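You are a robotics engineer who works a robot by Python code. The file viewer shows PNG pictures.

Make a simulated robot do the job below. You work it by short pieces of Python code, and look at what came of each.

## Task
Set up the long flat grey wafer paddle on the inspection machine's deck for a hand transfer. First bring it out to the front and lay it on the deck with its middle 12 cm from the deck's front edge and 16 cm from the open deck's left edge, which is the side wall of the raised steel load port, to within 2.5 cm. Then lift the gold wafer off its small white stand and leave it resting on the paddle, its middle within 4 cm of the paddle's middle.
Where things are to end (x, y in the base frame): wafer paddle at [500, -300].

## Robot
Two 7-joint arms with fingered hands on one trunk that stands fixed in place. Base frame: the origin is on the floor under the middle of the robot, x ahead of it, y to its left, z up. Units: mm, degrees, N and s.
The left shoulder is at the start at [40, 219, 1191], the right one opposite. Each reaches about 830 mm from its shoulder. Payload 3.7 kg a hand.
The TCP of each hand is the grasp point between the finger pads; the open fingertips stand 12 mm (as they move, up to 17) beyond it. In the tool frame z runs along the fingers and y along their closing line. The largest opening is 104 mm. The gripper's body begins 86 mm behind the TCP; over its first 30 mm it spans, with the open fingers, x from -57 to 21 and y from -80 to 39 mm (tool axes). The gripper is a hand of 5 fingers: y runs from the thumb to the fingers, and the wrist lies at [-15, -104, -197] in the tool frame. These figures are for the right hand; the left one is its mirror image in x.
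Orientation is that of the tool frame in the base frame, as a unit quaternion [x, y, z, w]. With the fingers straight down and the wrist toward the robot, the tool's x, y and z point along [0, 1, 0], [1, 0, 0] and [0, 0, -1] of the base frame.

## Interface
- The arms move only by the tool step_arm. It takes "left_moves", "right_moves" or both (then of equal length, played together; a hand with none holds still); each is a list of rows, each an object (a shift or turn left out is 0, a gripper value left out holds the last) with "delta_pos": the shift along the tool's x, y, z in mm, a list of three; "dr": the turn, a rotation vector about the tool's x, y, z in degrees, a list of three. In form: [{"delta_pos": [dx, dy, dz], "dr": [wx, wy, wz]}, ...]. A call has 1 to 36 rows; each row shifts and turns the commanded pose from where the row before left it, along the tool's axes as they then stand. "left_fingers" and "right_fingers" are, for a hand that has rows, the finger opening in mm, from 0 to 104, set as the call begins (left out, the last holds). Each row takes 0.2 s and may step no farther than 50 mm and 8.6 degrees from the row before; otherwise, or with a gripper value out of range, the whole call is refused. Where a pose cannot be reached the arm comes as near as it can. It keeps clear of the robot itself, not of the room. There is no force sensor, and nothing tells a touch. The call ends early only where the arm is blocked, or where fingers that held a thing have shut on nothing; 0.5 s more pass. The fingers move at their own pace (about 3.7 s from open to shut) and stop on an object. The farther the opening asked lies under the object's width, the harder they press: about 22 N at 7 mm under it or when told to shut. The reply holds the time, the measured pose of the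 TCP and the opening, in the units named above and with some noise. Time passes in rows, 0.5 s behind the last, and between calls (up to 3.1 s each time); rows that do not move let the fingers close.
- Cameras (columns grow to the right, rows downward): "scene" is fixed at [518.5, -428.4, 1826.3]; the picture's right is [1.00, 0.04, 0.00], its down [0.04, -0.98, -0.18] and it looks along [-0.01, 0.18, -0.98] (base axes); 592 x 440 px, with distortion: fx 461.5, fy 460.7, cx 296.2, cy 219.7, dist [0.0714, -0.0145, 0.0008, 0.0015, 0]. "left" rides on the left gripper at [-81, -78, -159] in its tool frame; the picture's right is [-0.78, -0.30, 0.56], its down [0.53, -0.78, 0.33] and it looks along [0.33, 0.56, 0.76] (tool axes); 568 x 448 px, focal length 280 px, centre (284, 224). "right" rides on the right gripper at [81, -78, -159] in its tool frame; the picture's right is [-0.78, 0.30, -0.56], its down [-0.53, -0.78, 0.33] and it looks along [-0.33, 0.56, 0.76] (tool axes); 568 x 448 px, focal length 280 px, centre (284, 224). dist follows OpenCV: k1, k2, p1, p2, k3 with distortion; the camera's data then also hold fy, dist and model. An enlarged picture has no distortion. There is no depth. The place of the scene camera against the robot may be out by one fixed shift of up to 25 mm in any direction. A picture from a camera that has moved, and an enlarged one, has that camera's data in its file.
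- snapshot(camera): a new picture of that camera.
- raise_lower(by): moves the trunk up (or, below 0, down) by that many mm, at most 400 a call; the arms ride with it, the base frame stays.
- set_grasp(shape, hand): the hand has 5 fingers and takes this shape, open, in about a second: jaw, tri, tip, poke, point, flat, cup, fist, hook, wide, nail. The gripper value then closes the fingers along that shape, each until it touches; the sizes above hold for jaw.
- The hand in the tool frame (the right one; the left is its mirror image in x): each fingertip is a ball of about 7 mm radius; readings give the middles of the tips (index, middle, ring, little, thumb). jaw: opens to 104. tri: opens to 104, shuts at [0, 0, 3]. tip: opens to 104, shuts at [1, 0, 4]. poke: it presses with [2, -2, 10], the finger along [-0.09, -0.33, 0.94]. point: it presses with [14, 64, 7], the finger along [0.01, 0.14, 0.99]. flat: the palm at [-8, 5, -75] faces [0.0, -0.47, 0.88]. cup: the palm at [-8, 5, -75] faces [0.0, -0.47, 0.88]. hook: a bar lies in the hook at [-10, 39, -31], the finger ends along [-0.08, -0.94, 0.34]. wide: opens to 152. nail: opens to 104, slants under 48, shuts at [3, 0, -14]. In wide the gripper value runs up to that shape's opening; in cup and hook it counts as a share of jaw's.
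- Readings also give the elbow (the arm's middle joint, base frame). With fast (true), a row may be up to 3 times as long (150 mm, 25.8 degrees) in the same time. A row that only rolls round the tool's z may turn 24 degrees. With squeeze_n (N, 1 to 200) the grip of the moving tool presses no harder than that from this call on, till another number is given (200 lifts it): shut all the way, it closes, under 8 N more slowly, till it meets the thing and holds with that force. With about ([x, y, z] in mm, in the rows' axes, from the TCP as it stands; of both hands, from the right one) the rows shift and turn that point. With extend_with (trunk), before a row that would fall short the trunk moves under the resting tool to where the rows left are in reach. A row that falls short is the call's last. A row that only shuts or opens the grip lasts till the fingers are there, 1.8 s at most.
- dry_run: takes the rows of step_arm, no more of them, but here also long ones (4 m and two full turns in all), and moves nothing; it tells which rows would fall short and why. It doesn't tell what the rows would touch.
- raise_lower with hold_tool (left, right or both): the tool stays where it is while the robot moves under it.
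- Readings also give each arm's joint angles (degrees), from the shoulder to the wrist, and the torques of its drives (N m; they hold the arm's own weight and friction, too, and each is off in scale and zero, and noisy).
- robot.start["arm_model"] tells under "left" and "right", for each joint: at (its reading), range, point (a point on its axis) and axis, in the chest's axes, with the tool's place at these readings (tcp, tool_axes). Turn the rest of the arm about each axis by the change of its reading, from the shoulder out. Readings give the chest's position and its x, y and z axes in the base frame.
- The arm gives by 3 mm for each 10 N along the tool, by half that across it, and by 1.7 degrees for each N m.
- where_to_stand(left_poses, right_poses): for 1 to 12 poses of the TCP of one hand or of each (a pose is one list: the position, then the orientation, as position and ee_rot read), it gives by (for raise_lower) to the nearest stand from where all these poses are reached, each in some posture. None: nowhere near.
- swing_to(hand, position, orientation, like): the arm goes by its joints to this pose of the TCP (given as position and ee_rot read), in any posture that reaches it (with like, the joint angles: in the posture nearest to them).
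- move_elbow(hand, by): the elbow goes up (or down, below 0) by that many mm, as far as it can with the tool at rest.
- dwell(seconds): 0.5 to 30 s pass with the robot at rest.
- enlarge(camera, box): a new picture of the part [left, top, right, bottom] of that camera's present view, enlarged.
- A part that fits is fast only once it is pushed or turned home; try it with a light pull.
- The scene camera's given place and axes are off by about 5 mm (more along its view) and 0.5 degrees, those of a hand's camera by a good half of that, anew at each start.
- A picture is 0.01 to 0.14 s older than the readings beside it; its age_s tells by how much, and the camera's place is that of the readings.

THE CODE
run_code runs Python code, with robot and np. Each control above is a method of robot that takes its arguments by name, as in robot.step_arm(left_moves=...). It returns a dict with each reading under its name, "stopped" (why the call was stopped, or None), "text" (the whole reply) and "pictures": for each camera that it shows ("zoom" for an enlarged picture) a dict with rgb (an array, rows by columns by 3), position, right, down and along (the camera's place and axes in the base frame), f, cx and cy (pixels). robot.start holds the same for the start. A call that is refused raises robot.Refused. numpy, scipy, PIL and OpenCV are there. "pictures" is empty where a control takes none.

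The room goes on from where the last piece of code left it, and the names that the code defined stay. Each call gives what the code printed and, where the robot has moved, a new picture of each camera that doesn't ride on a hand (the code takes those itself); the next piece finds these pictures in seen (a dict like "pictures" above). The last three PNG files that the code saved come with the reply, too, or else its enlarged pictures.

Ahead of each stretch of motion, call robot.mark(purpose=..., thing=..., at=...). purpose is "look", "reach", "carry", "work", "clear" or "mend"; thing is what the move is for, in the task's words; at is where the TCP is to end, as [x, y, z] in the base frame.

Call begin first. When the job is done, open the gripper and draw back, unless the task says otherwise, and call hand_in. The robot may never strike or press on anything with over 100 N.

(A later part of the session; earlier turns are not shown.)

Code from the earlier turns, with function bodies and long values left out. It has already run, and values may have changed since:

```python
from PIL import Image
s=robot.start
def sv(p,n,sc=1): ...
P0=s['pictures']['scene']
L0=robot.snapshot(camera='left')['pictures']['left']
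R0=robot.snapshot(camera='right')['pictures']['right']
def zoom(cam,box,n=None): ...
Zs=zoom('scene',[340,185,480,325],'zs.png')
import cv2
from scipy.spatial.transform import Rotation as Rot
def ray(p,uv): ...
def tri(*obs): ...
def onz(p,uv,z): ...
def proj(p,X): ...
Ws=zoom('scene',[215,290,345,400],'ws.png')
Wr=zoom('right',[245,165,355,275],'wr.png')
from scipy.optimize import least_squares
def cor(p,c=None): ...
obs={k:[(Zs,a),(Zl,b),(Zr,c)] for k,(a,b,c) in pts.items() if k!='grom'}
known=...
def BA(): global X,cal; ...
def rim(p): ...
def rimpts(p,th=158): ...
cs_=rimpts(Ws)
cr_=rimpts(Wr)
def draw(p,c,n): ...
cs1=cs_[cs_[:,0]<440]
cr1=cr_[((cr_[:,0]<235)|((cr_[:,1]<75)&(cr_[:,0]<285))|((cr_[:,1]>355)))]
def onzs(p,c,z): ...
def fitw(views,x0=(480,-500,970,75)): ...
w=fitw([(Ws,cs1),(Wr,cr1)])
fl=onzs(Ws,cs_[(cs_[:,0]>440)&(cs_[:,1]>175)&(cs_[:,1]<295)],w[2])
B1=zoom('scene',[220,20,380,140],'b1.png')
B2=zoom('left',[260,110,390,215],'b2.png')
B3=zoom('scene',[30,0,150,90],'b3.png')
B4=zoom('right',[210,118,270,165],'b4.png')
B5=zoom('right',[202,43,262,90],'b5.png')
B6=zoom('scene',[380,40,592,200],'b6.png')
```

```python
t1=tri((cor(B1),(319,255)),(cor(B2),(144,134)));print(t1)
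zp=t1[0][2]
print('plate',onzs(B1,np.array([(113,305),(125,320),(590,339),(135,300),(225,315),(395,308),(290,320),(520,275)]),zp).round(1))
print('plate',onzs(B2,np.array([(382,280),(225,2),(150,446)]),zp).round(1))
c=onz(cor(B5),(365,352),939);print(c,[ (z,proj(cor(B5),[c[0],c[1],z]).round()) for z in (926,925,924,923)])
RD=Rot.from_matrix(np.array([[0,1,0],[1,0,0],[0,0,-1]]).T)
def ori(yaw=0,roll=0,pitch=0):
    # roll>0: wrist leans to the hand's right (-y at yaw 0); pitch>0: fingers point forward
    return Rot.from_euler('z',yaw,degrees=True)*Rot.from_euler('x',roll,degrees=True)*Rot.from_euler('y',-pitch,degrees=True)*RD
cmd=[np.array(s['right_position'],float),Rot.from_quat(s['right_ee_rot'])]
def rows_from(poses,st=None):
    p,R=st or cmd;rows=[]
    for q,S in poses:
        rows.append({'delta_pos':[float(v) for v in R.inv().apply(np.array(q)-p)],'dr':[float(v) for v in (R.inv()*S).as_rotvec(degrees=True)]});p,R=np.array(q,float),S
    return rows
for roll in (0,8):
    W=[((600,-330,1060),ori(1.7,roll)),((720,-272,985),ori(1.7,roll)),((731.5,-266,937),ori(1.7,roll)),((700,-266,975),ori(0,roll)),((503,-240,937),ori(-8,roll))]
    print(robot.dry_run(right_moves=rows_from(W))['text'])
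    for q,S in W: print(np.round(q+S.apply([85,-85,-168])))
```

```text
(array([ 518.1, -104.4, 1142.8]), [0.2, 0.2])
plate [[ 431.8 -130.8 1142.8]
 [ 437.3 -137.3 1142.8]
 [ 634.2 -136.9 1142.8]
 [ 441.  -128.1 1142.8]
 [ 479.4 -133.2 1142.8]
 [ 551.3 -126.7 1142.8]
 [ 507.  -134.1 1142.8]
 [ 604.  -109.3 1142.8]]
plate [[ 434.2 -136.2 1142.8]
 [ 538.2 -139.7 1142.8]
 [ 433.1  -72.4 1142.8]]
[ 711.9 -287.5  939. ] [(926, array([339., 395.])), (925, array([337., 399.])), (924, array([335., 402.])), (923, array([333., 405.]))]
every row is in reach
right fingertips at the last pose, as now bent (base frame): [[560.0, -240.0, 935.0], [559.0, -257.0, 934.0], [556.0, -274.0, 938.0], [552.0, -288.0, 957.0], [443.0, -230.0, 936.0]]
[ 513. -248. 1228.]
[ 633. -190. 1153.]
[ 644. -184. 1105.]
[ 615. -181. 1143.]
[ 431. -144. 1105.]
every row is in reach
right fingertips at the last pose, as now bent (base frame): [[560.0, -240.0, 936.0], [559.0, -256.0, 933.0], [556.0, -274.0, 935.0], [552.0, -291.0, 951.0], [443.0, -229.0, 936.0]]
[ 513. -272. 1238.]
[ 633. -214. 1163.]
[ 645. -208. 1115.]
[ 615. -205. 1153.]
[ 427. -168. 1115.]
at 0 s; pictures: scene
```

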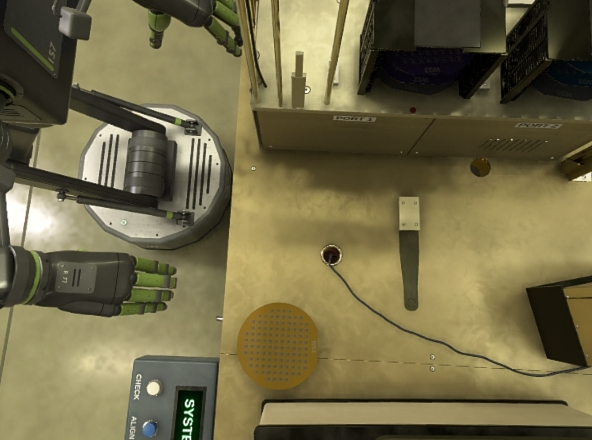

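```python
from scipy.spatial.transform import Slerp
from math import comb
def bez(ctrl,R1,n,rspan=(0,1)):
    C=np.array([cmd[0]]+[np.array(c,float) for c in ctrl]);m=len(C)-1
    t=np.linspace(0,1,400);B=sum(comb(m,i)*np.outer(t**i*(1-t)**(m-i),C[i]) for i in range(m+1))
    L=np.r_[0,np.cumsum(np.linalg.norm(np.diff(B,axis=0),axis=1))];L=L/L[-1] if L[-1]>0 else t
    sl=Slerp([0,1],Rot.concatenate([cmd[1],R1]));out=[]
    for k in range(1,n+1):
        u=0.5-0.5*np.cos(np.pi*k/n)
        a=float(np.clip((u-rspan[0])/(rspan[1]-rspan[0]),0,1))
        out.append((np.array([np.interp(u,L,B[:,j]) for j in range(3)]),sl(a)))
    return out
def tips(r):
    return (np.array(r['right_position'])+Rot.from_quat(r['right_ee_rot']).apply(r['right_fingertips'])).round(1)
def show(r):
    for k in ('t','stopped','right_position','right_ee_rot','right_finger_gap','right_fingertips','right_joint angles','right_joint torques','right_elbow','left_position'): print(k,r.get(k))
    print('tips',tips(r).tolist())
def go(poses,**kw):
    global last
    r=robot.step_arm(right_moves=rows_from(poses),**kw);last=r
    if r['stopped']: print(r['text']);cmd[:]=[np.array(r['right_position'],float),Rot.from_quat(r['right_ee_rot'])]
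    else: cmd[:]=[poses[-1][0],poses[-1][1]]
    show(r);return r
def snap(n=None,sc=2):
    p=robot.snapshot(camera='right')['pictures']['right'];p['cam']='right'
    if n: sv(p,n,sc)
    return p
def zoom(cam,box,n=None):
    p=robot.enlarge(camera=cam,box=[int(v) for v in box])['pictures']['zoom'];p['cam']=cam
    if n: sv(p,n)
    return p
path=bez([(560,-320,1120),(725,-274,1060),(731,-273,980)],ori(1.7,10),19,(0,0.8))
print(robot.dry_run(right_moves=rows_from(path))['text'])
robot.mark(purpose='reach',thing='wafer paddle',at=[731,-273,980])
r=robot.set_grasp(shape='tri',hand='right');print(r['right_fingertips'])
r=go(path,right_fingers=62)
R1=snap('r1.png')
```

```text
every row is in reach
right fingertips at the last pose, as now bent (base frame): [[788.0, -263.0, 980.0], [789.0, -279.0, 976.0], [790.0, -297.0, 977.0], [788.0, -315.0, 993.0], [671.0, -272.0, 980.0]]
[[8.9, 58.5, 2.6], [-9.9, 58.3, 3.8], [-26.0, -6.5, -53.7], [-36.9, -8.4, -54.9], [0.3, -59.5, 1.0]]
t 5.9
stopped None
right_position [730.0, -271.6, 981.3]
right_ee_rot [0.695, 0.713, 0.059, -0.063]
right_finger_gap 61.5
right_fingertips [[9.4, 37.8, 4.0], [-9.1, 38.0, 3.9], [-24.8, -8.6, -54.7], [-36.6, -8.3, -62.2], [0.1, -39.1, 3.0]]
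right_joint angles [77.2, 23.4, -49.1, 36.0, 60.1, -62.3, 5.8]
right_joint torques [19.35, 0.02, 3.54, 3.74, 0.28, 0.67, -0.15]
right_elbow [331.8, -328.7, 1136.3]
left_position [353.6, -70.2, 1200.0]
tips [[767.5, -260.7, 978.8], [768.2, -278.9, 975.8], [722.4, -305.6, 1030.9], [723.1, -318.5, 1036.3], [690.9, -272.0, 978.5]]
at 6 s; pictures: scene, r1.png
```

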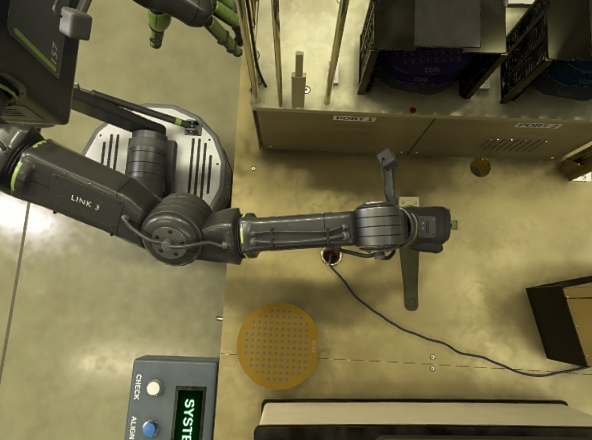

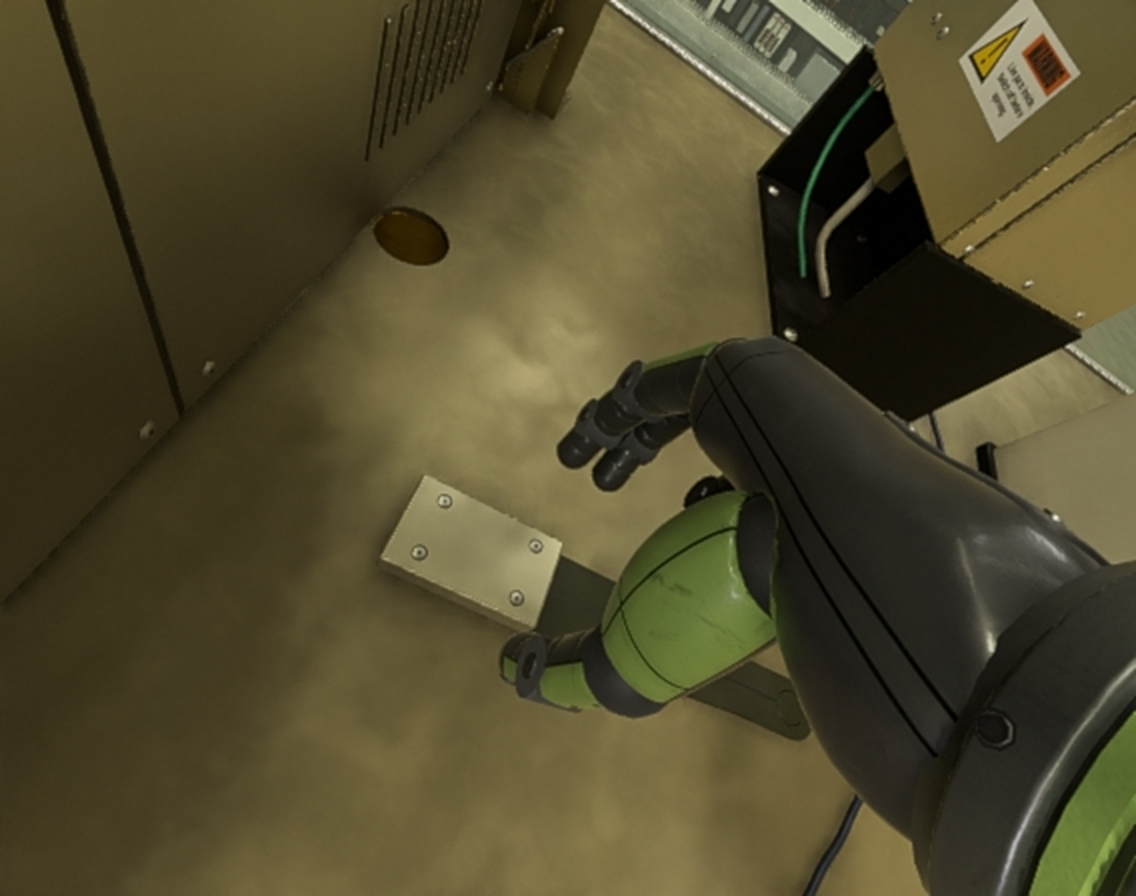

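```python
C1=zoom('right',[180,205,340,355],'c1.png')
for k in ('s1','s2','s3','s4'): print(k,proj(cor(C1),X[k]).round(1))
print([proj(cor(C1),t).round(1) for t in tips(last)])
C2=zoom('right',[350,320,430,383],'c2.png');print(proj(cor(C2),X['ring']))
```

```text
s1 [139.6 221.4]
s2 [178.1 143.4]
s3 [285.8 290. ]
s4 [314.9 210.9]
[array([353.6,  64.5]), array([408.3, 100.7]), array([595.3, 253.9]), array([670.5, 275.2]), array([280.9, 373.5])]
[340.29377789 261.99415393]
at 6 s; pictures: c1.png, c2.png
```

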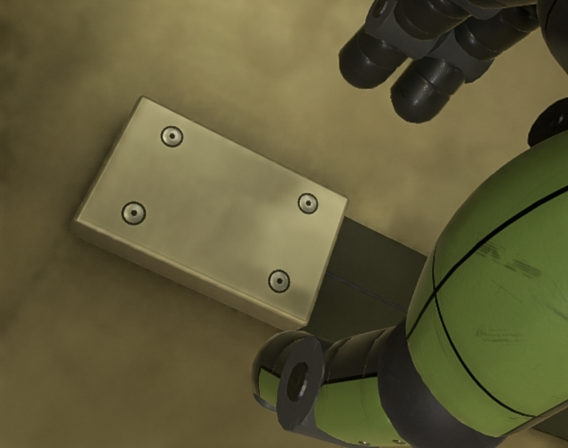

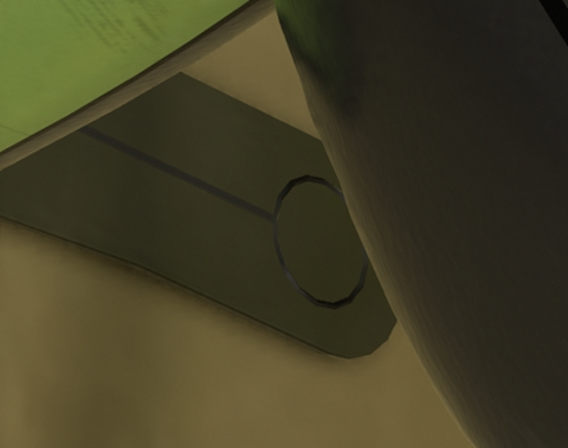

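```python
for k,uv in zip(('s1','s2','s3','s4'),((133.5,213),(172,136),(279.5,281),(308,203))): obs[k].append((C1,uv))
obs['ring'].append((C2,(321,241)))
T=tips(last)
known+=[(C1,(363,63),T[0]),(C1,(416,97),T[1]),(C1,(283,366),T[4])]
BA()
w=fitw([(Ws,cs1),(Wr,cr1)])
zb=np.mean([X[k][2] for k in ('s1','s2','s3','s4')])
print(onzs(C1,np.array([(75,222),(141,95),(348,198),(305,323)]),zb).round(1))
```

```text
cost 11.186605535912372 97
[[-7.25  8.04 -1.04  0.09  0.43 -0.2 ]
 [ 1.42  0.83  1.02 -0.19  0.12 -0.09]
 [-0.48  1.84 -1.27  0.01 -0.25 -0.2 ]]
s1 [ 719.9 -231.1  935.4] [0.7 0.6 1.4]
s2 [ 744.  -230.2  935.4] [0.8 0.6 1.4]
s3 [ 721.5 -274.2  935.4] [0.7 0.7 1.3]
s4 [ 745.6 -273.3  935.4] [0.8 0.7 1.4]
ring [ 738.8 -424.7  924. ] [0.8 0.8 1.3]
d1 [ 420.5 -170.4  921.6] [0.8 0.9 1.4]
d2 [ 777.4 -521.9  921.6] [1.2 0.9 1.5]
d3 [ 777.  -542.7  921.6] [1.2 0.9 1.5]
corner [ 430.6 -129.1  922.3] [0.8 0.9 1.6]
[ 490.27 -510.98  966.82   75.02] 0.11671434749297305
[[ 711.  -219.3  935.4]
 [ 750.4 -217.3  935.4]
 [ 752.9 -283.9  935.4]
 [ 714.5 -285.2  935.4]]
at 6 s; pictures: none, as the robot has not moved
```

```python
def sync(r=None):
    r=r or last
    cmd[:]=[np.array(r['right_position'],float),Rot.from_quat(r['right_ee_rot'])]
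print((cmd[1].inv()*Rot.from_quat(last['right_ee_rot'])).as_rotvec(degrees=True))
sync()
G=(733.6,-270,934.8)
robot.mark(purpose='reach',thing='wafer paddle',at=list(G))
r=go(bez([(733.6,-270,960),G],ori(2.1,8),6,(0,0.7)))
z=tips(r)[[0,1,4],2];print(z)
if z.max()<933.5 and not r['stopped']:
    r=go([tuple(cmd)]*6,right_fingers=28)
C3=zoom('right',[200,180,360,380],'c3.png')
```

```text
[ 0.15644048 -0.09271483  0.24883407]
t 7.5
stopped None
right_position [734.6, -270.3, 935.3]
right_ee_rot [0.69, 0.721, 0.049, -0.05]
right_finger_gap 61.5
right_fingertips [[9.4, 37.8, 4.0], [-9.1, 38.0, 3.9], [-24.8, -8.6, -54.7], [-36.6, -8.3, -62.2], [0.1, -39.1, 3.0]]
right_joint angles [74.6, 20.7, -49.0, 30.8, 59.4, -56.8, 1.6]
right_joint torques [19.58, 0.09, 3.35, 4.08, 0.3, 0.76, -0.13]
right_elbow [336.6, -318.9, 1122.1]
left_position [353.6, -70.2, 1199.9]
tips [[771.9, -258.8, 932.7], [772.9, -277.1, 930.2], [727.3, -302.8, 986.0], [728.2, -315.5, 991.8], [695.5, -271.5, 932.3]]
[932.7 930.2 932.3]
t 9.8
stopped None
right_position [734.8, -270.3, 935.4]
right_ee_rot [0.69, 0.721, 0.049, -0.05]
right_finger_gap 34.0
right_fingertips [[8.8, 22.9, 3.9], [-8.5, 23.1, 4.1], [-25.0, -5.0, -66.6], [-37.4, -5.0, -71.9], [-0.3, -27.6, 2.7]]
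right_joint angles [74.6, 20.7, -49.0, 30.8, 59.3, -56.8, 1.7]
right_joint torques [19.12, 0.48, 3.04, 4.41, 0.24, 0.71, -0.07]
right_elbow [336.6, -318.9, 1122.1]
left_position [353.7, -70.3, 1199.8]
tips [[757.3, -260.0, 932.8], [758.2, -277.1, 930.2], [731.2, -304.5, 997.8], [731.8, -317.5, 1001.4], [707.2, -271.4, 932.6]]
at 10 s; pictures: scene, c3.png
```

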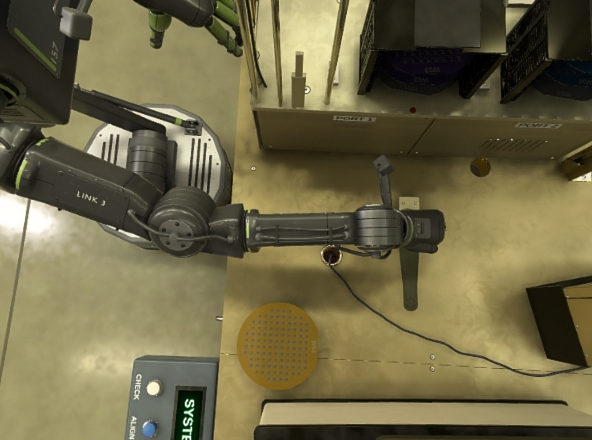

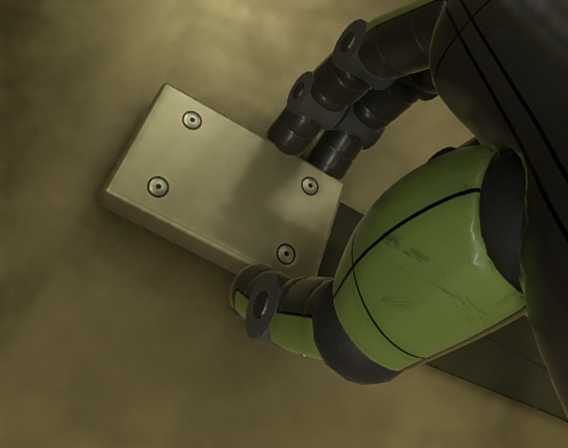

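```python
sc_uv=np.array([(158,186.5),(192,120),(286.5,254),(310,186)])
S0=onzs(C3,sc_uv,zb);print(S0.round(1))
sync();Gp,GR=cmd[0].copy(),cmd[1]
S_tool=GR.inv().apply(S0-Gp);ring_tool=GR.inv().apply(X['ring']-Gp)
robot.mark(purpose='carry',thing='wafer paddle',at=[498,-243,936])
r=go(bez([(735,-270,965),(715,-264,975)],ori(2.1,8),6),right_fingers=24)
C4=zoom('right',[200,180,440,400],'c4.png')
Rn=Rot.from_quat(r['right_ee_rot']);pn=np.array(r['right_position'])
print(proj(cor(C4),pn+Rn.apply(S_tool)).round(1),proj(cor(C4),pn+Rn.apply(ring_tool)))
C5=zoom('scene',[340,185,480,325],'c5.png');print(proj(cor(C5),pn+Rn.apply(ring_tool)))
```

```text
[[ 720.9 -231.4  935.4]
 [ 744.9 -230.7  935.4]
 [ 722.2 -274.7  935.4]
 [ 746.1 -273.9  935.4]]
t 11.4
stopped None
right_position [714.5, -263.5, 974.0]
right_ee_rot [0.693, 0.718, 0.05, -0.051]
right_finger_gap 31.5
right_fingertips [[8.8, 22.9, 3.9], [-8.5, 23.1, 4.1], [-24.6, -4.1, -65.2], [-37.4, -5.0, -71.9], [-0.7, -25.9, 2.1]]
right_joint angles [74.1, 27.7, -52.5, 47.7, 59.3, -63.2, 12.8]
right_joint torques [19.25, 0.58, 5.05, 3.85, 0.15, 0.74, -0.08]
right_elbow [323.0, -352.2, 1127.3]
left_position [353.8, -70.3, 1199.8]
tips [[737.1, -253.4, 971.4], [737.9, -270.5, 968.8], [711.5, -297.3, 1035.0], [711.1, -310.9, 1039.8], [688.6, -264.8, 971.8]]
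[[ 85.6 168.7]
 [116.5 108.5]
 [202.  229.8]
 [223.4 168.3]] [505.80122202 369.55495158]
[281.0947584  359.54917709]
at 11 s; pictures: scene, c4.png, c5.png
```

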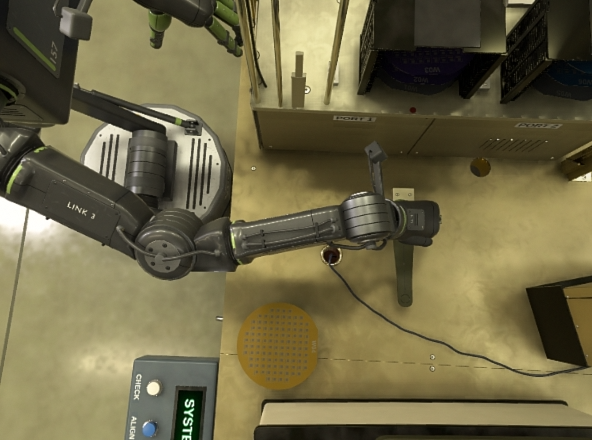

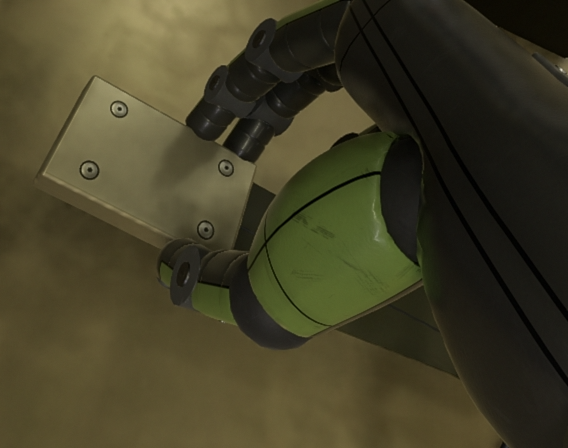

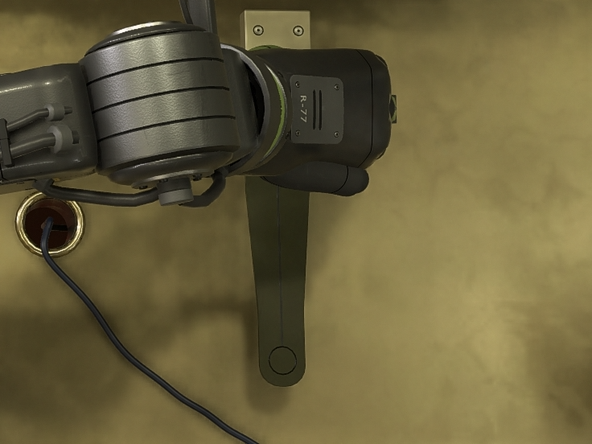

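```python
sync()
D=(498.6,-241,935.3)
path=bez([(600,-255,985),(498.6,-243,985),(498.6,-241,975),D],ori(-4,8),16,(0.1,0.85))
print(robot.dry_run(right_moves=rows_from(path))['text'])
for q,S in path[6:]: print(q.round(),(q+S.apply([85.6,-85.8,-169.6])).round(),(q+S.apply(ring_tool)).round())
r=go(path)
R2=snap('r2.png')
C6=zoom('right',[200,180,360,380],'c6.png')
C7=zoom('scene',[200,165,380,325],'c7.png')
```

```text
every row is in reach
right fingertips at the last pose, as now bent (base frame): [[522.0, -232.0, 933.0], [520.0, -250.0, 930.0], [492.0, -273.0, 997.0], [490.0, -286.0, 1001.0], [472.0, -238.0, 932.0]]
[ 616. -255.  981.] [ 531. -194. 1161.] [ 612. -409.  969.]
[ 592. -253.  981.] [ 508. -190. 1161.] [ 586. -407.  970.]
[ 568. -250.  981.] [ 485. -186. 1161.] [ 560. -404.  969.]
[ 545. -248.  980.] [ 463. -183. 1160.] [ 535. -402.  968.]
[ 525. -245.  976.] [ 443. -179. 1156.] [ 513. -399.  965.]
[ 508. -243.  969.] [ 426. -176. 1149.] [ 494. -397.  957.]
[ 500. -241.  956.] [ 419. -174. 1136.] [ 487. -395.  945.]
[ 499. -241.  945.] [ 417. -174. 1125.] [ 485. -395.  933.]
[ 499. -241.  938.] [ 417. -174. 1118.] [ 485. -395.  926.]
[ 499. -241.  935.] [ 417. -174. 1115.] [ 485. -395.  924.]
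t 15.4
stopped None
right_position [497.9, -240.9, 934.7]
right_ee_rot [0.729, 0.681, 0.049, -0.05]
right_finger_gap 31.4
right_fingertips [[8.8, 22.9, 3.9], [-8.5, 23.1, 4.1], [-24.6, -4.1, -65.2], [-37.4, -5.0, -71.9], [-0.7, -25.9, 2.1]]
right_joint angles [49.6, 57.8, -51.6, 115.7, 47.0, -73.2, 57.3]
right_joint torques [11.94, 3.82, 6.79, 2.04, -0.42, 0.58, -0.07]
right_elbow [184.3, -479.3, 1084.3]
left_position [353.7, -70.3, 1199.8]
tips [[521.4, -233.2, 931.9], [520.4, -250.3, 929.3], [491.9, -274.0, 995.9], [490.1, -287.5, 1000.7], [472.0, -239.5, 932.7]]
at 15 s; pictures: scene, r2.png, c6.png, c7.png
```

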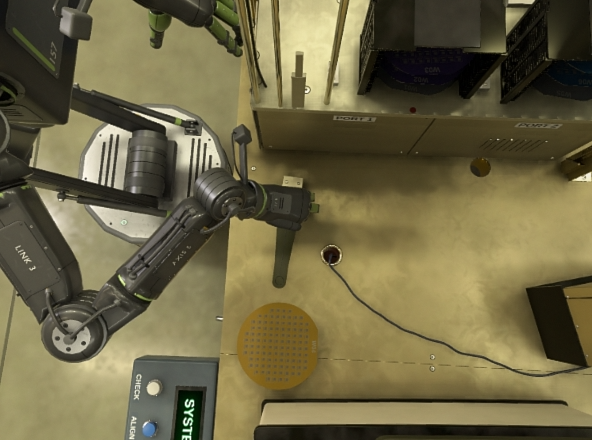

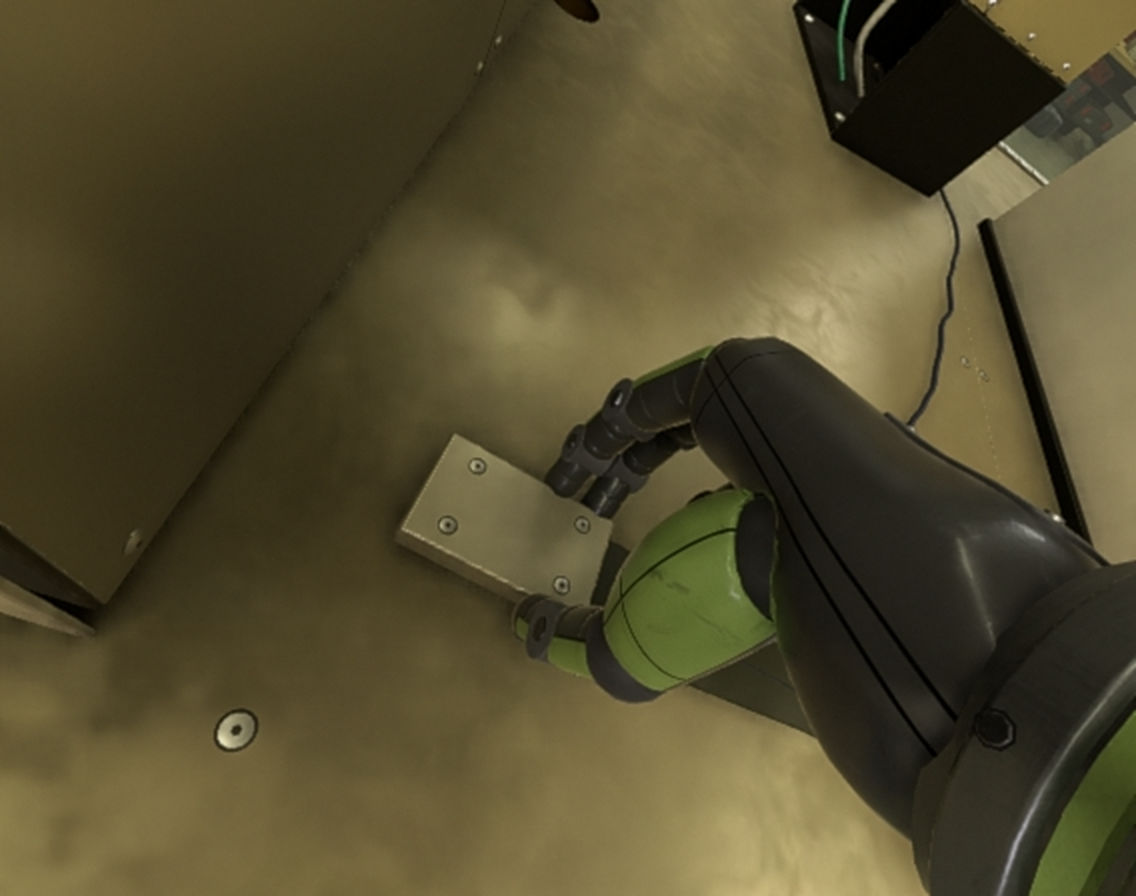

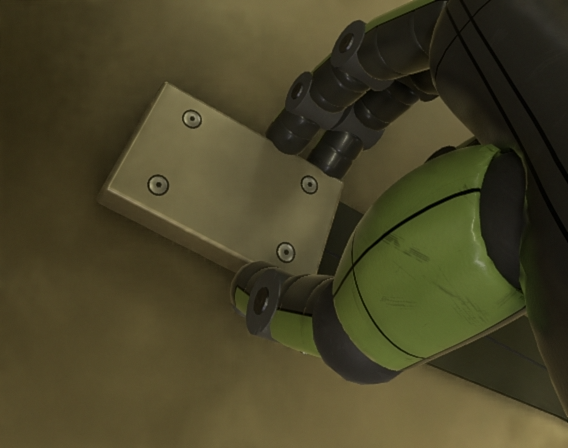

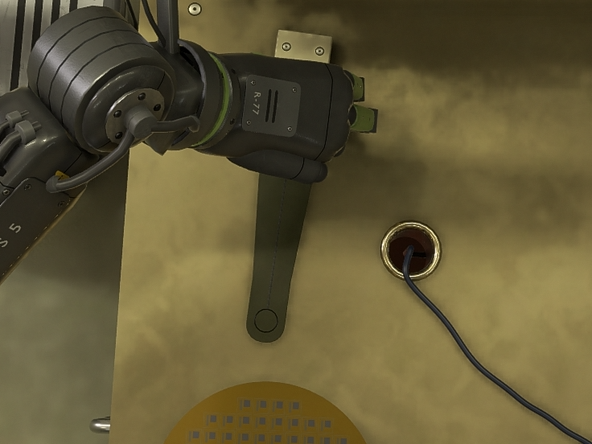

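```python
obs['d1'].append((R2,(236/2-.25,730/2-.25)));obs['corner'].append((R2,(96/2,636/2)));obs['d2'].append((R2,(965/2-.25,361/2-.25)));obs['d3'].append((R2,(984/2-.25,376/2-.25)))
BA();w=fitw([(Ws,cs1),(Wr,cr1)])
print(onzs(C7,np.array([(305,32)]),935),onzs(C7,np.array([(265,342)]),924))
robot.mark(purpose='clear',thing='wafer paddle',at=[492,-370,1010])
r=go([tuple(cmd)],right_fingers=58)
if r['right_finger_gap']>50:
    r=go(bez([(498.6,-243,990),(496,-280,1015),(492,-370,1010)],ori(0,0),9,(0.35,1)),right_fingers=104)
    robot.mark(purpose='reach',thing='gold wafer',at=[488,-505,955])
    r=robot.set_grasp(shape='wide',hand='right');last=r;show(r)
R3=snap('r3.png')
```

```text
cost 26.88159157127893 105
[[-6.47  2.88 -1.79 -0.31  0.37 -0.32]
 [ 1.44  0.67  1.02 -0.28  0.31 -0.33]
 [-1.41  1.87 -1.8  -0.02  0.   -0.42]]
s1 [ 719.8 -231.5  934.8] [0.7 0.6 1.3]
s2 [ 744.  -230.7  934.7] [0.8 0.6 1.4]
s3 [ 721.4 -274.8  935.1] [0.7 0.7 1.3]
s4 [ 745.6 -273.9  935. ] [0.8 0.7 1.4]
ring [ 738.9 -425.5  924.7] [0.7 0.8 1.2]
d1 [ 419.9 -171.9  921.9] [0.7 0.7 1.3]
d2 [ 778.5 -522.9  922. ] [1.1 0.9 1.4]
d3 [ 778.1 -543.9  922.1] [1.1 0.9 1.4]
corner [ 430.5 -130.7  920.8] [0.7 0.7 1.5]
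[ 490.69 -512.25  967.07   75.22] 0.1282719132588781
[[ 501.3899127 -189.1738551  935.       ]] [[ 484.2521182  -410.23108504  924.        ]]
t 16.8
stopped None
right_position [497.9, -240.9, 934.4]
right_ee_rot [0.729, 0.681, 0.049, -0.05]
right_finger_gap 59.0
right_fingertips [[8.7, 36.3, 3.9], [-9.2, 36.9, 4.0], [-25.1, -7.3, -55.7], [-36.7, -7.6, -61.9], [0.0, -36.8, 3.8]]
right_joint angles [49.6, 57.8, -51.6, 115.7, 47.0, -73.1, 57.3]
right_joint torques [10.9, 4.25, 6.37, 2.22, -0.4, 0.46, -0.08]
right_elbow [184.3, -479.3, 1084.3]
left_position [353.6, -70.3, 1199.8]
tips [[534.7, -234.2, 931.5], [534.1, -251.9, 928.9], [488.7, -273.0, 986.1], [487.6, -285.3, 990.6], [461.2, -237.9, 930.9]]
t 18.9
stopped None
right_position [492.0, -369.9, 1010.4]
right_ee_rot [0.71, 0.704, 0.0, -0.001]
right_finger_gap 97.6
right_fingertips [[9.5, 57.2, 2.2], [-9.3, 58.8, 3.8], [-24.9, -6.7, -55.2], [-36.7, -7.6, -61.9], [0.3, -58.8, 2.1]]
right_joint angles [54.2, 72.8, -43.8, 110.3, 64.3, -72.8, 33.6]
right_joint torques [8.87, 5.72, 6.79, 0.99, -0.26, 0.61, -0.06]
right_elbow [138.3, -516.8, 1140.1]
left_position [353.6, -70.2, 1199.8]
tips [[549.3, -360.9, 1008.1], [550.7, -379.7, 1006.5], [485.2, -394.8, 1065.6], [484.2, -406.6, 1072.3], [433.2, -369.1, 1008.4]]
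t 19.9
stopped None
right_position [491.8, -369.5, 1010.2]
right_ee_rot [0.71, 0.704, 0.0, -0.001]
right_finger_gap 151.5
right_fingertips [[6.1, 82.3, -13.8], [-11.1, 82.3, -12.1], [-28.2, 77.9, -13.5], [-46.8, 68.5, -27.1], [1.8, -82.8, -13.3]]
right_joint angles [54.2, 72.8, -43.8, 110.4, 64.3, -72.9, 33.7]
right_joint torques [9.85, 5.26, 6.86, 0.98, -0.4, 0.68, -0.07]
right_elbow [138.3, -516.8, 1140.1]
left_position [353.6, -70.3, 1199.8]
tips [[574.2, -364.1, 1023.9], [574.0, -381.3, 1022.2], [569.5, -398.4, 1023.5], [559.9, -416.9, 1037.1], [409.0, -367.0, 1023.6]]
at 20 s; pictures: scene, r3.png
```

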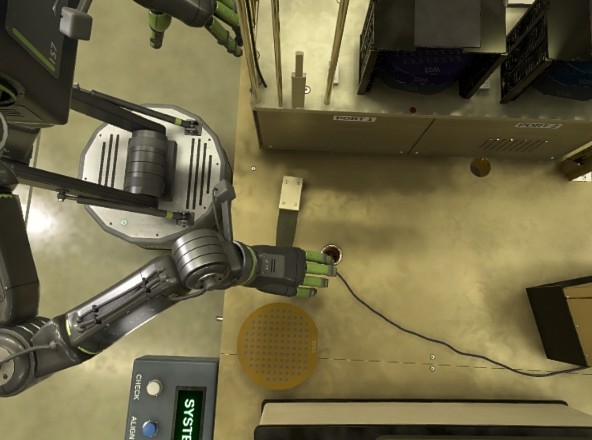

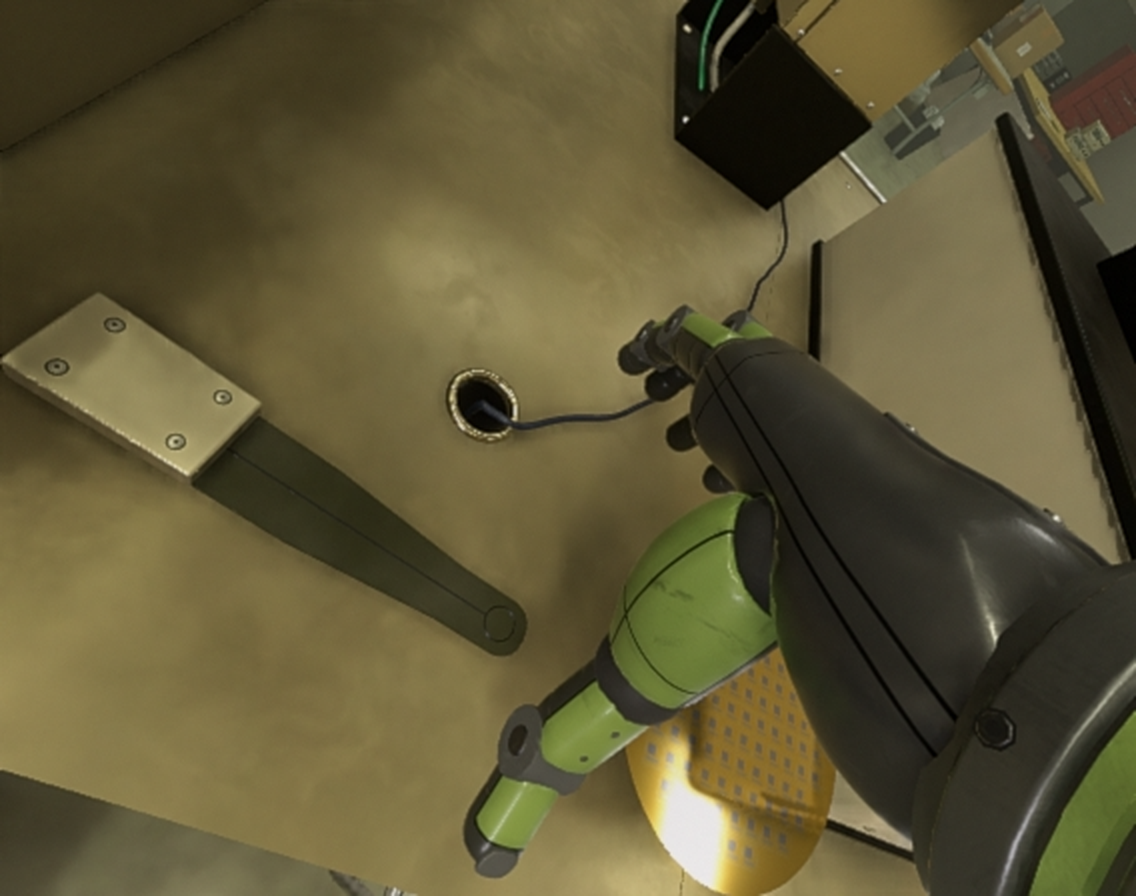

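```python
E1=zoom('right',[200,310,375,448],'e1.png')
E2=zoom('right',[290,135,400,222],'e2.png')
L1=robot.snapshot(camera='left')['pictures']['left'];L1['cam']='left'
E3=zoom('left',[440,0,568,101],'e3.png')
T=tips(last)
for p in (E1,E2,E3): print(proj(cor(p),T).round())
```

```text
[[ 377. -421.]
 [ 421. -378.]
 [ 468. -331.]
 [ 552. -282.]
 [ 137.  342.]]
[[ 135.  233.]
 [ 205.  301.]
 [ 280.  376.]
 [ 413.  454.]
 [-246. 1443.]]
[[244. 154.]
 [309. 112.]
 [388.  66.]
 [503. -26.]
 [826. 475.]]
at 20 s; pictures: e1.png, e2.png, e3.png
```

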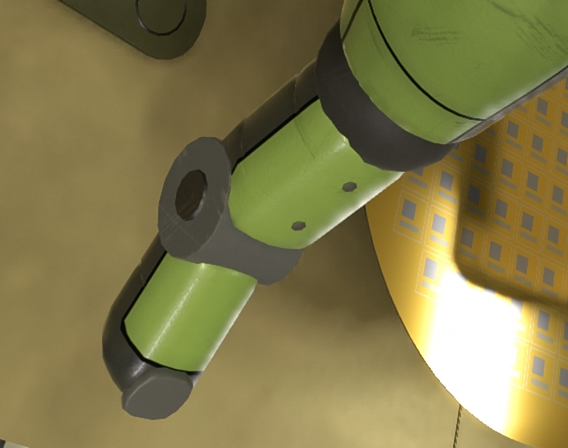

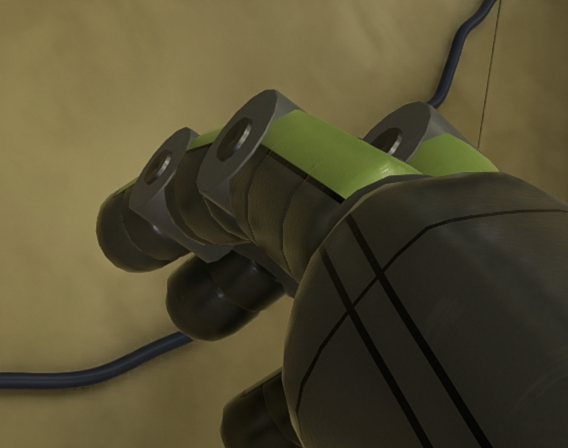

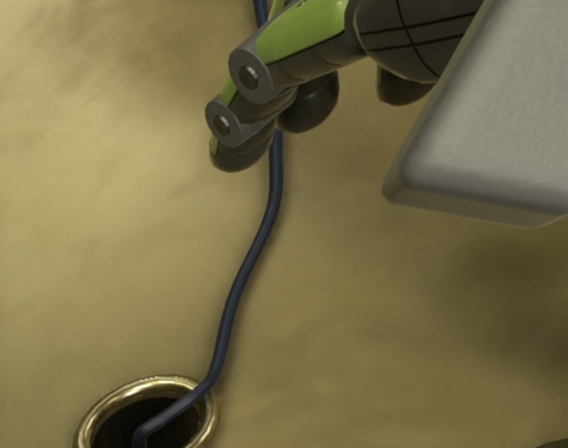

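```python
E4=zoom('right',[0,130,150,250],'e4.png')
E5=zoom('right',[285,315,454,448],'e5.png')
E6=zoom('scene',[200,165,380,325],'e6.png')
```

```text
at 20 s; pictures: e4.png, e5.png, e6.png
```

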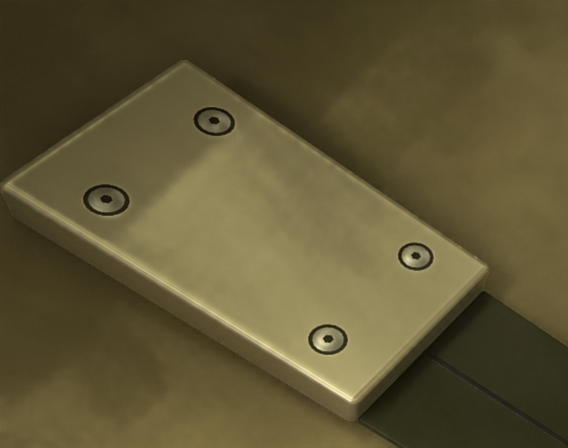

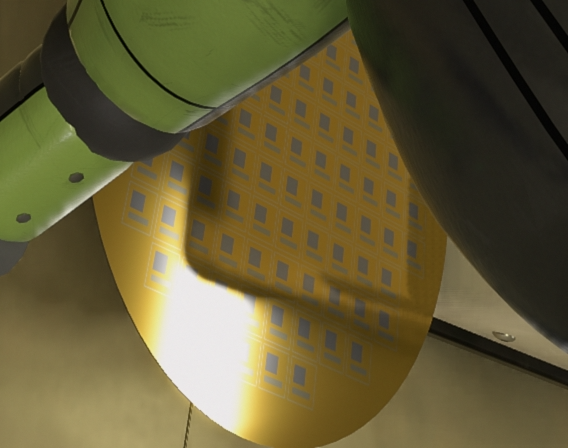

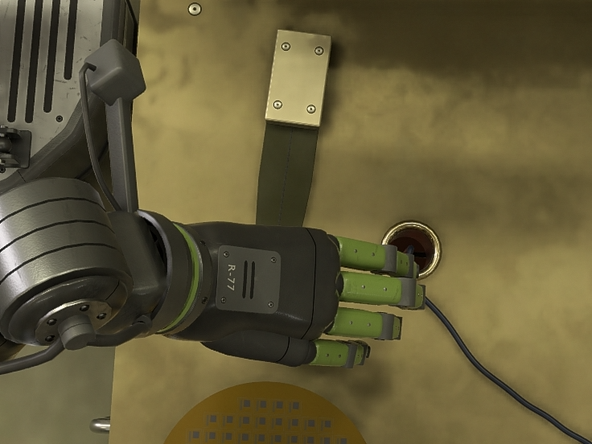

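```python
Rn=Rot.from_quat(last['right_ee_rot']);pn=np.array(last['right_position'])
tt=lambda P:Rn.inv().apply(np.array(P)-pn).round(1)
def ony(p,uv,y):
    o,d=ray(cor(p),uv);return o+d*(y-o[1])/d[1]
print('DIP',tt(tri((cor(E2),(158,166)),(cor(E3),(222,125)))[0]),tt(ony(E2,(158,166),-356.5)),tt(ony(E3,(222,125),-356.5)))
print('PIP',tt(tri((cor(E2),(234,138)),(cor(E3),(248,77)))[0]),tt(ony(E2,(234,138),-356)),tt(ony(E3,(248,77),-356)))
for y in (-354,-357,-360): print('thumb IP',tt(ony(E1,(191,195),y)),'nail',tt(ony(E1,(157,393),y-10)))
for k,a,b in (('n1',(106,199.5),(286,47)),('n2',(214,121),(319,50.5)),('n3',(327.5,339),(278,104.5)),('n4',(415.5,256),(311.5,109))): obs[k]=[(E4,a),(E6,b)]
obs['nring']=[(R3,(499/2-.25,623/2-.25)),(C7,(266,320.5))]
BA()
ce=np.array([(93,200),(106,250),(127,305),(150,350),(191,403),(230,433),(270,446),(340,442),(380,416),(410,372),(433,315),(446,245)],float)
draw(E5,ce,'d1.png')
w=fitw([(Ws,cs1),(Wr,cr1)]);w2=fitw([(Ws,cs1[::20]),(E5,ce)])
th=np.radians(np.arange(0,360,1));circ=lambda w:np.c_[w[0]+w[3]*np.cos(th),w[1]+w[3]*np.sin(th),w[2]+0*th]
draw(E5,proj(cor(E5),circ(w)),'d2.png')
```

```text
DIP [ 13.   81.6 -28.4] [ 13.7  80.9 -28.2] [ 13.7  80.1 -30.7]
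PIP [ 14.9  69.9 -49.6] [ 14.2  72.2 -47.3] [ 14.2  70.3 -49.7]
thumb IP [ 15.  -64.8 -38.7] nail [  4.8 -87.2 -28.7]
thumb IP [ 12.  -64.1 -33.3] nail [  1.8 -87.4 -23.6]
thumb IP [  9.  -63.4 -27.9] nail [ -1.2 -87.7 -18.5]
cost 31.590176473363805 125
[[-7.17  2.38 -1.01 -0.33  0.42 -0.28]
 [ 2.11  0.39  1.53 -0.31  0.29 -0.32]
 [-1.48  2.38 -0.75  0.02 -0.02 -0.42]]
s1 [ 719.9 -231.7  934.1] [0.7 0.6 1.3]
s2 [ 744.1 -230.9  934.1] [0.8 0.6 1.4]
s3 [ 721.6 -274.9  934.4] [0.7 0.7 1.3]
s4 [ 745.7 -274.   934.3] [0.8 0.7 1.3]
ring [ 739.2 -425.5  923.8] [0.7 0.7 1.2]
d1 [ 420.1 -172.2  921.1] [0.7 0.7 1.3]
d2 [ 778.6 -522.9  921.3] [1.1 0.9 1.3]
d3 [ 778.2 -543.9  921.3] [1.1 0.9 1.3]
corner [ 430.7 -130.9  920. ] [0.7 0.7 1.4]
n1 [ 488.3 -200.2  935.6] [0.8 0.9 2. ]
n2 [ 512.2 -202.2  935.5] [0.8 0.8 1.8]
n3 [ 485.  -242.7  935. ] [0.8 0.8 2.1]
n4 [ 508.9 -244.8  935.1] [0.8 0.7 1.8]
nring [ 484.5 -394.8  923. ] [0.8 0.9 2. ]
[ 490.57 -512.03  966.8    75.14] 0.14119205184049122
[ 490.67 -511.82  968.3    75.04] 0.10927376983323711
at 20 s; pictures: d1.png, d2.png
```

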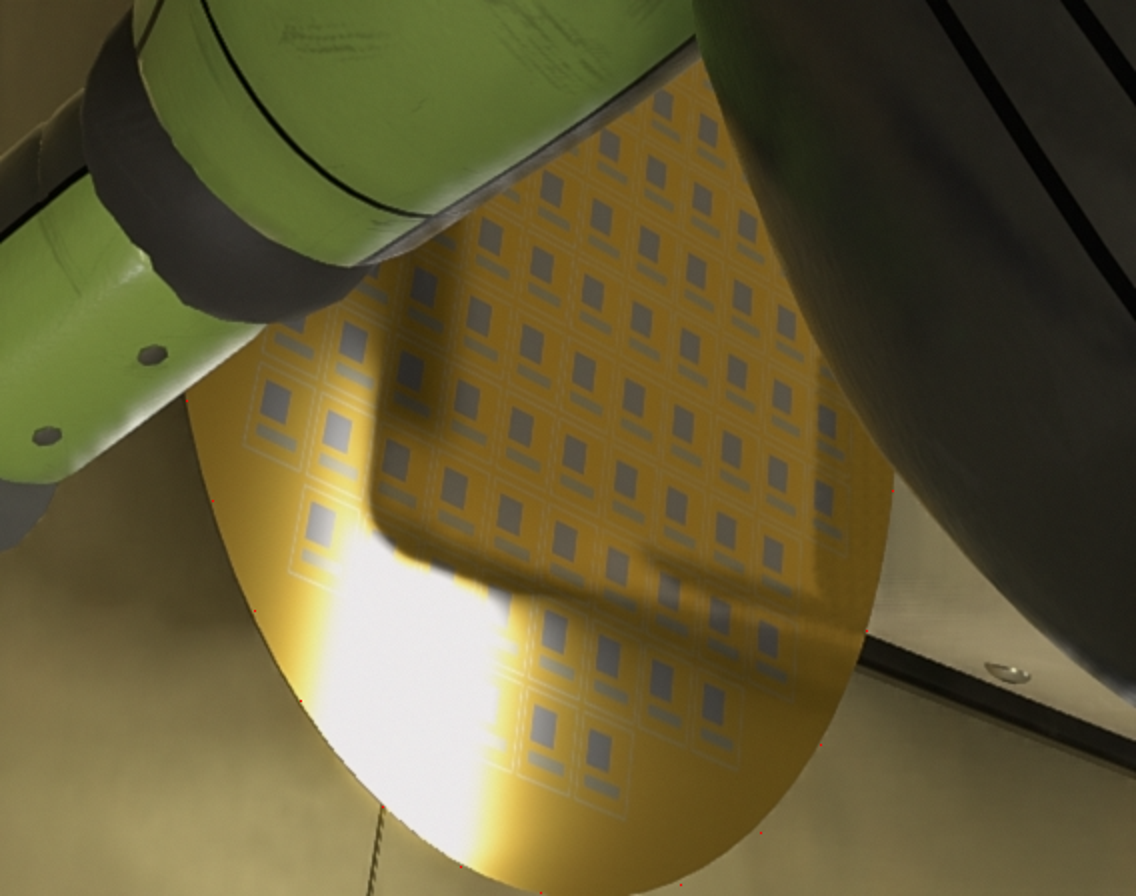

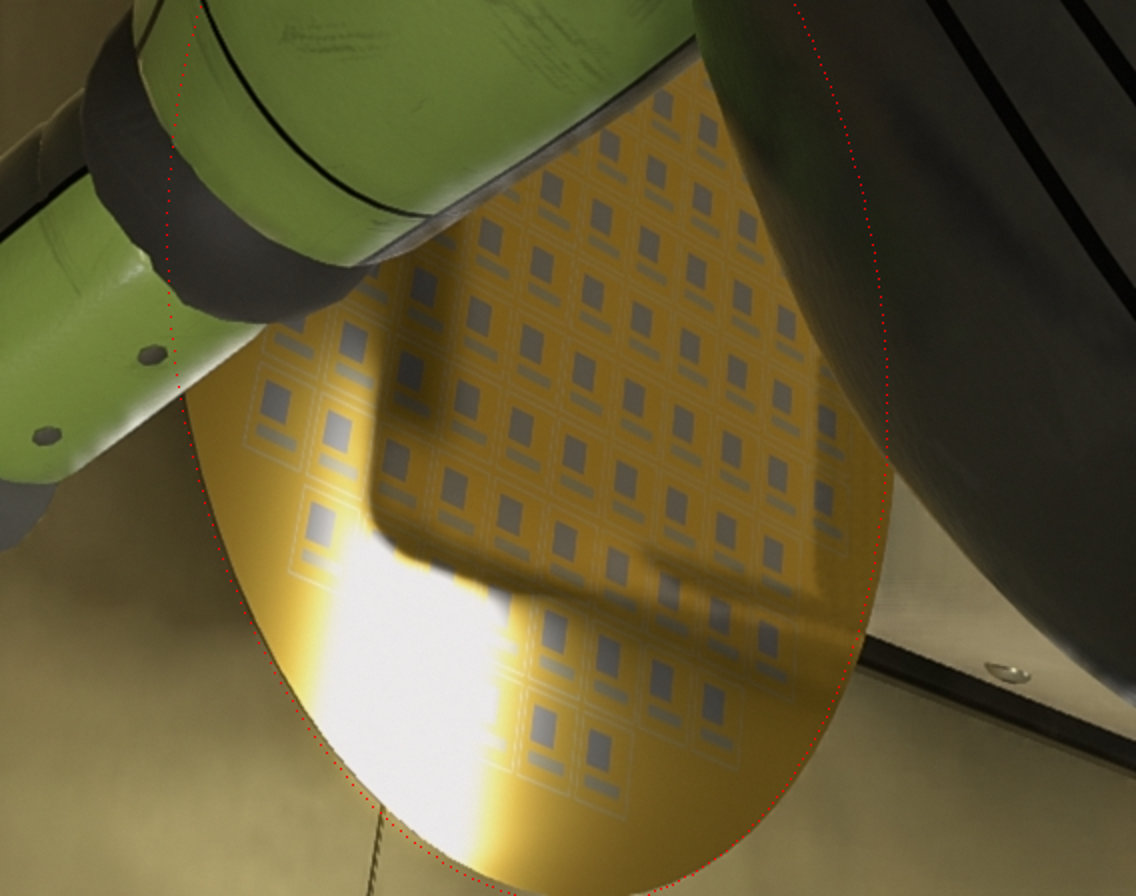

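```python
sync()
robot.mark(purpose='reach',thing='gold wafer',at=[488,-507,958])
path=bez([(489,-415,965),(488,-440,958.5),(488,-462,958.5)],ori(4.5,0),8,(0,0.7))
print(robot.dry_run(right_moves=rows_from(path+[((488,-507,958),ori(4.5)),((486,-400,975),ori(30)),((484,-331,921),ori(45))]))['text'])
r=go(path,right_fingers=152)
R4=snap('r4.png')
F1=zoom('right',[200,310,375,448],'f1.png')
F2=zoom('scene',[215,270,365,400],'f2.png')
```

```text
every row is in reach
right fingertips at the last pose, as now bent (base frame): [[537.0, -268.0, 935.0], [549.0, -280.0, 934.0], [558.0, -295.0, 935.0], [564.0, -315.0, 949.0], [424.0, -389.0, 935.0]]
t 21.9
stopped None
right_position [488.3, -462.4, 958.5]
right_ee_rot [0.678, 0.735, 0.001, 0.001]
right_finger_gap 152.0
right_fingertips [[6.1, 82.3, -13.8], [-10.6, 82.8, -13.2], [-27.8, 83.4, -17.0], [-46.4, 78.1, -37.7], [0.2, -83.2, -15.4]]
right_joint angles [44.3, 81.3, -44.6, 97.3, 77.2, -54.1, 10.7]
right_joint torques [8.22, 8.82, 7.37, 1.03, -0.1, 0.72, -0.06]
right_elbow [94.2, -529.0, 1155.6]
left_position [353.6, -70.2, 1199.8]
tips [[569.8, -449.7, 972.5], [571.6, -466.3, 971.9], [573.6, -483.4, 975.7], [569.8, -502.4, 996.4], [405.3, -468.9, 973.7]]
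at 22 s; pictures: scene, r4.png, f1.png, f2.png
```

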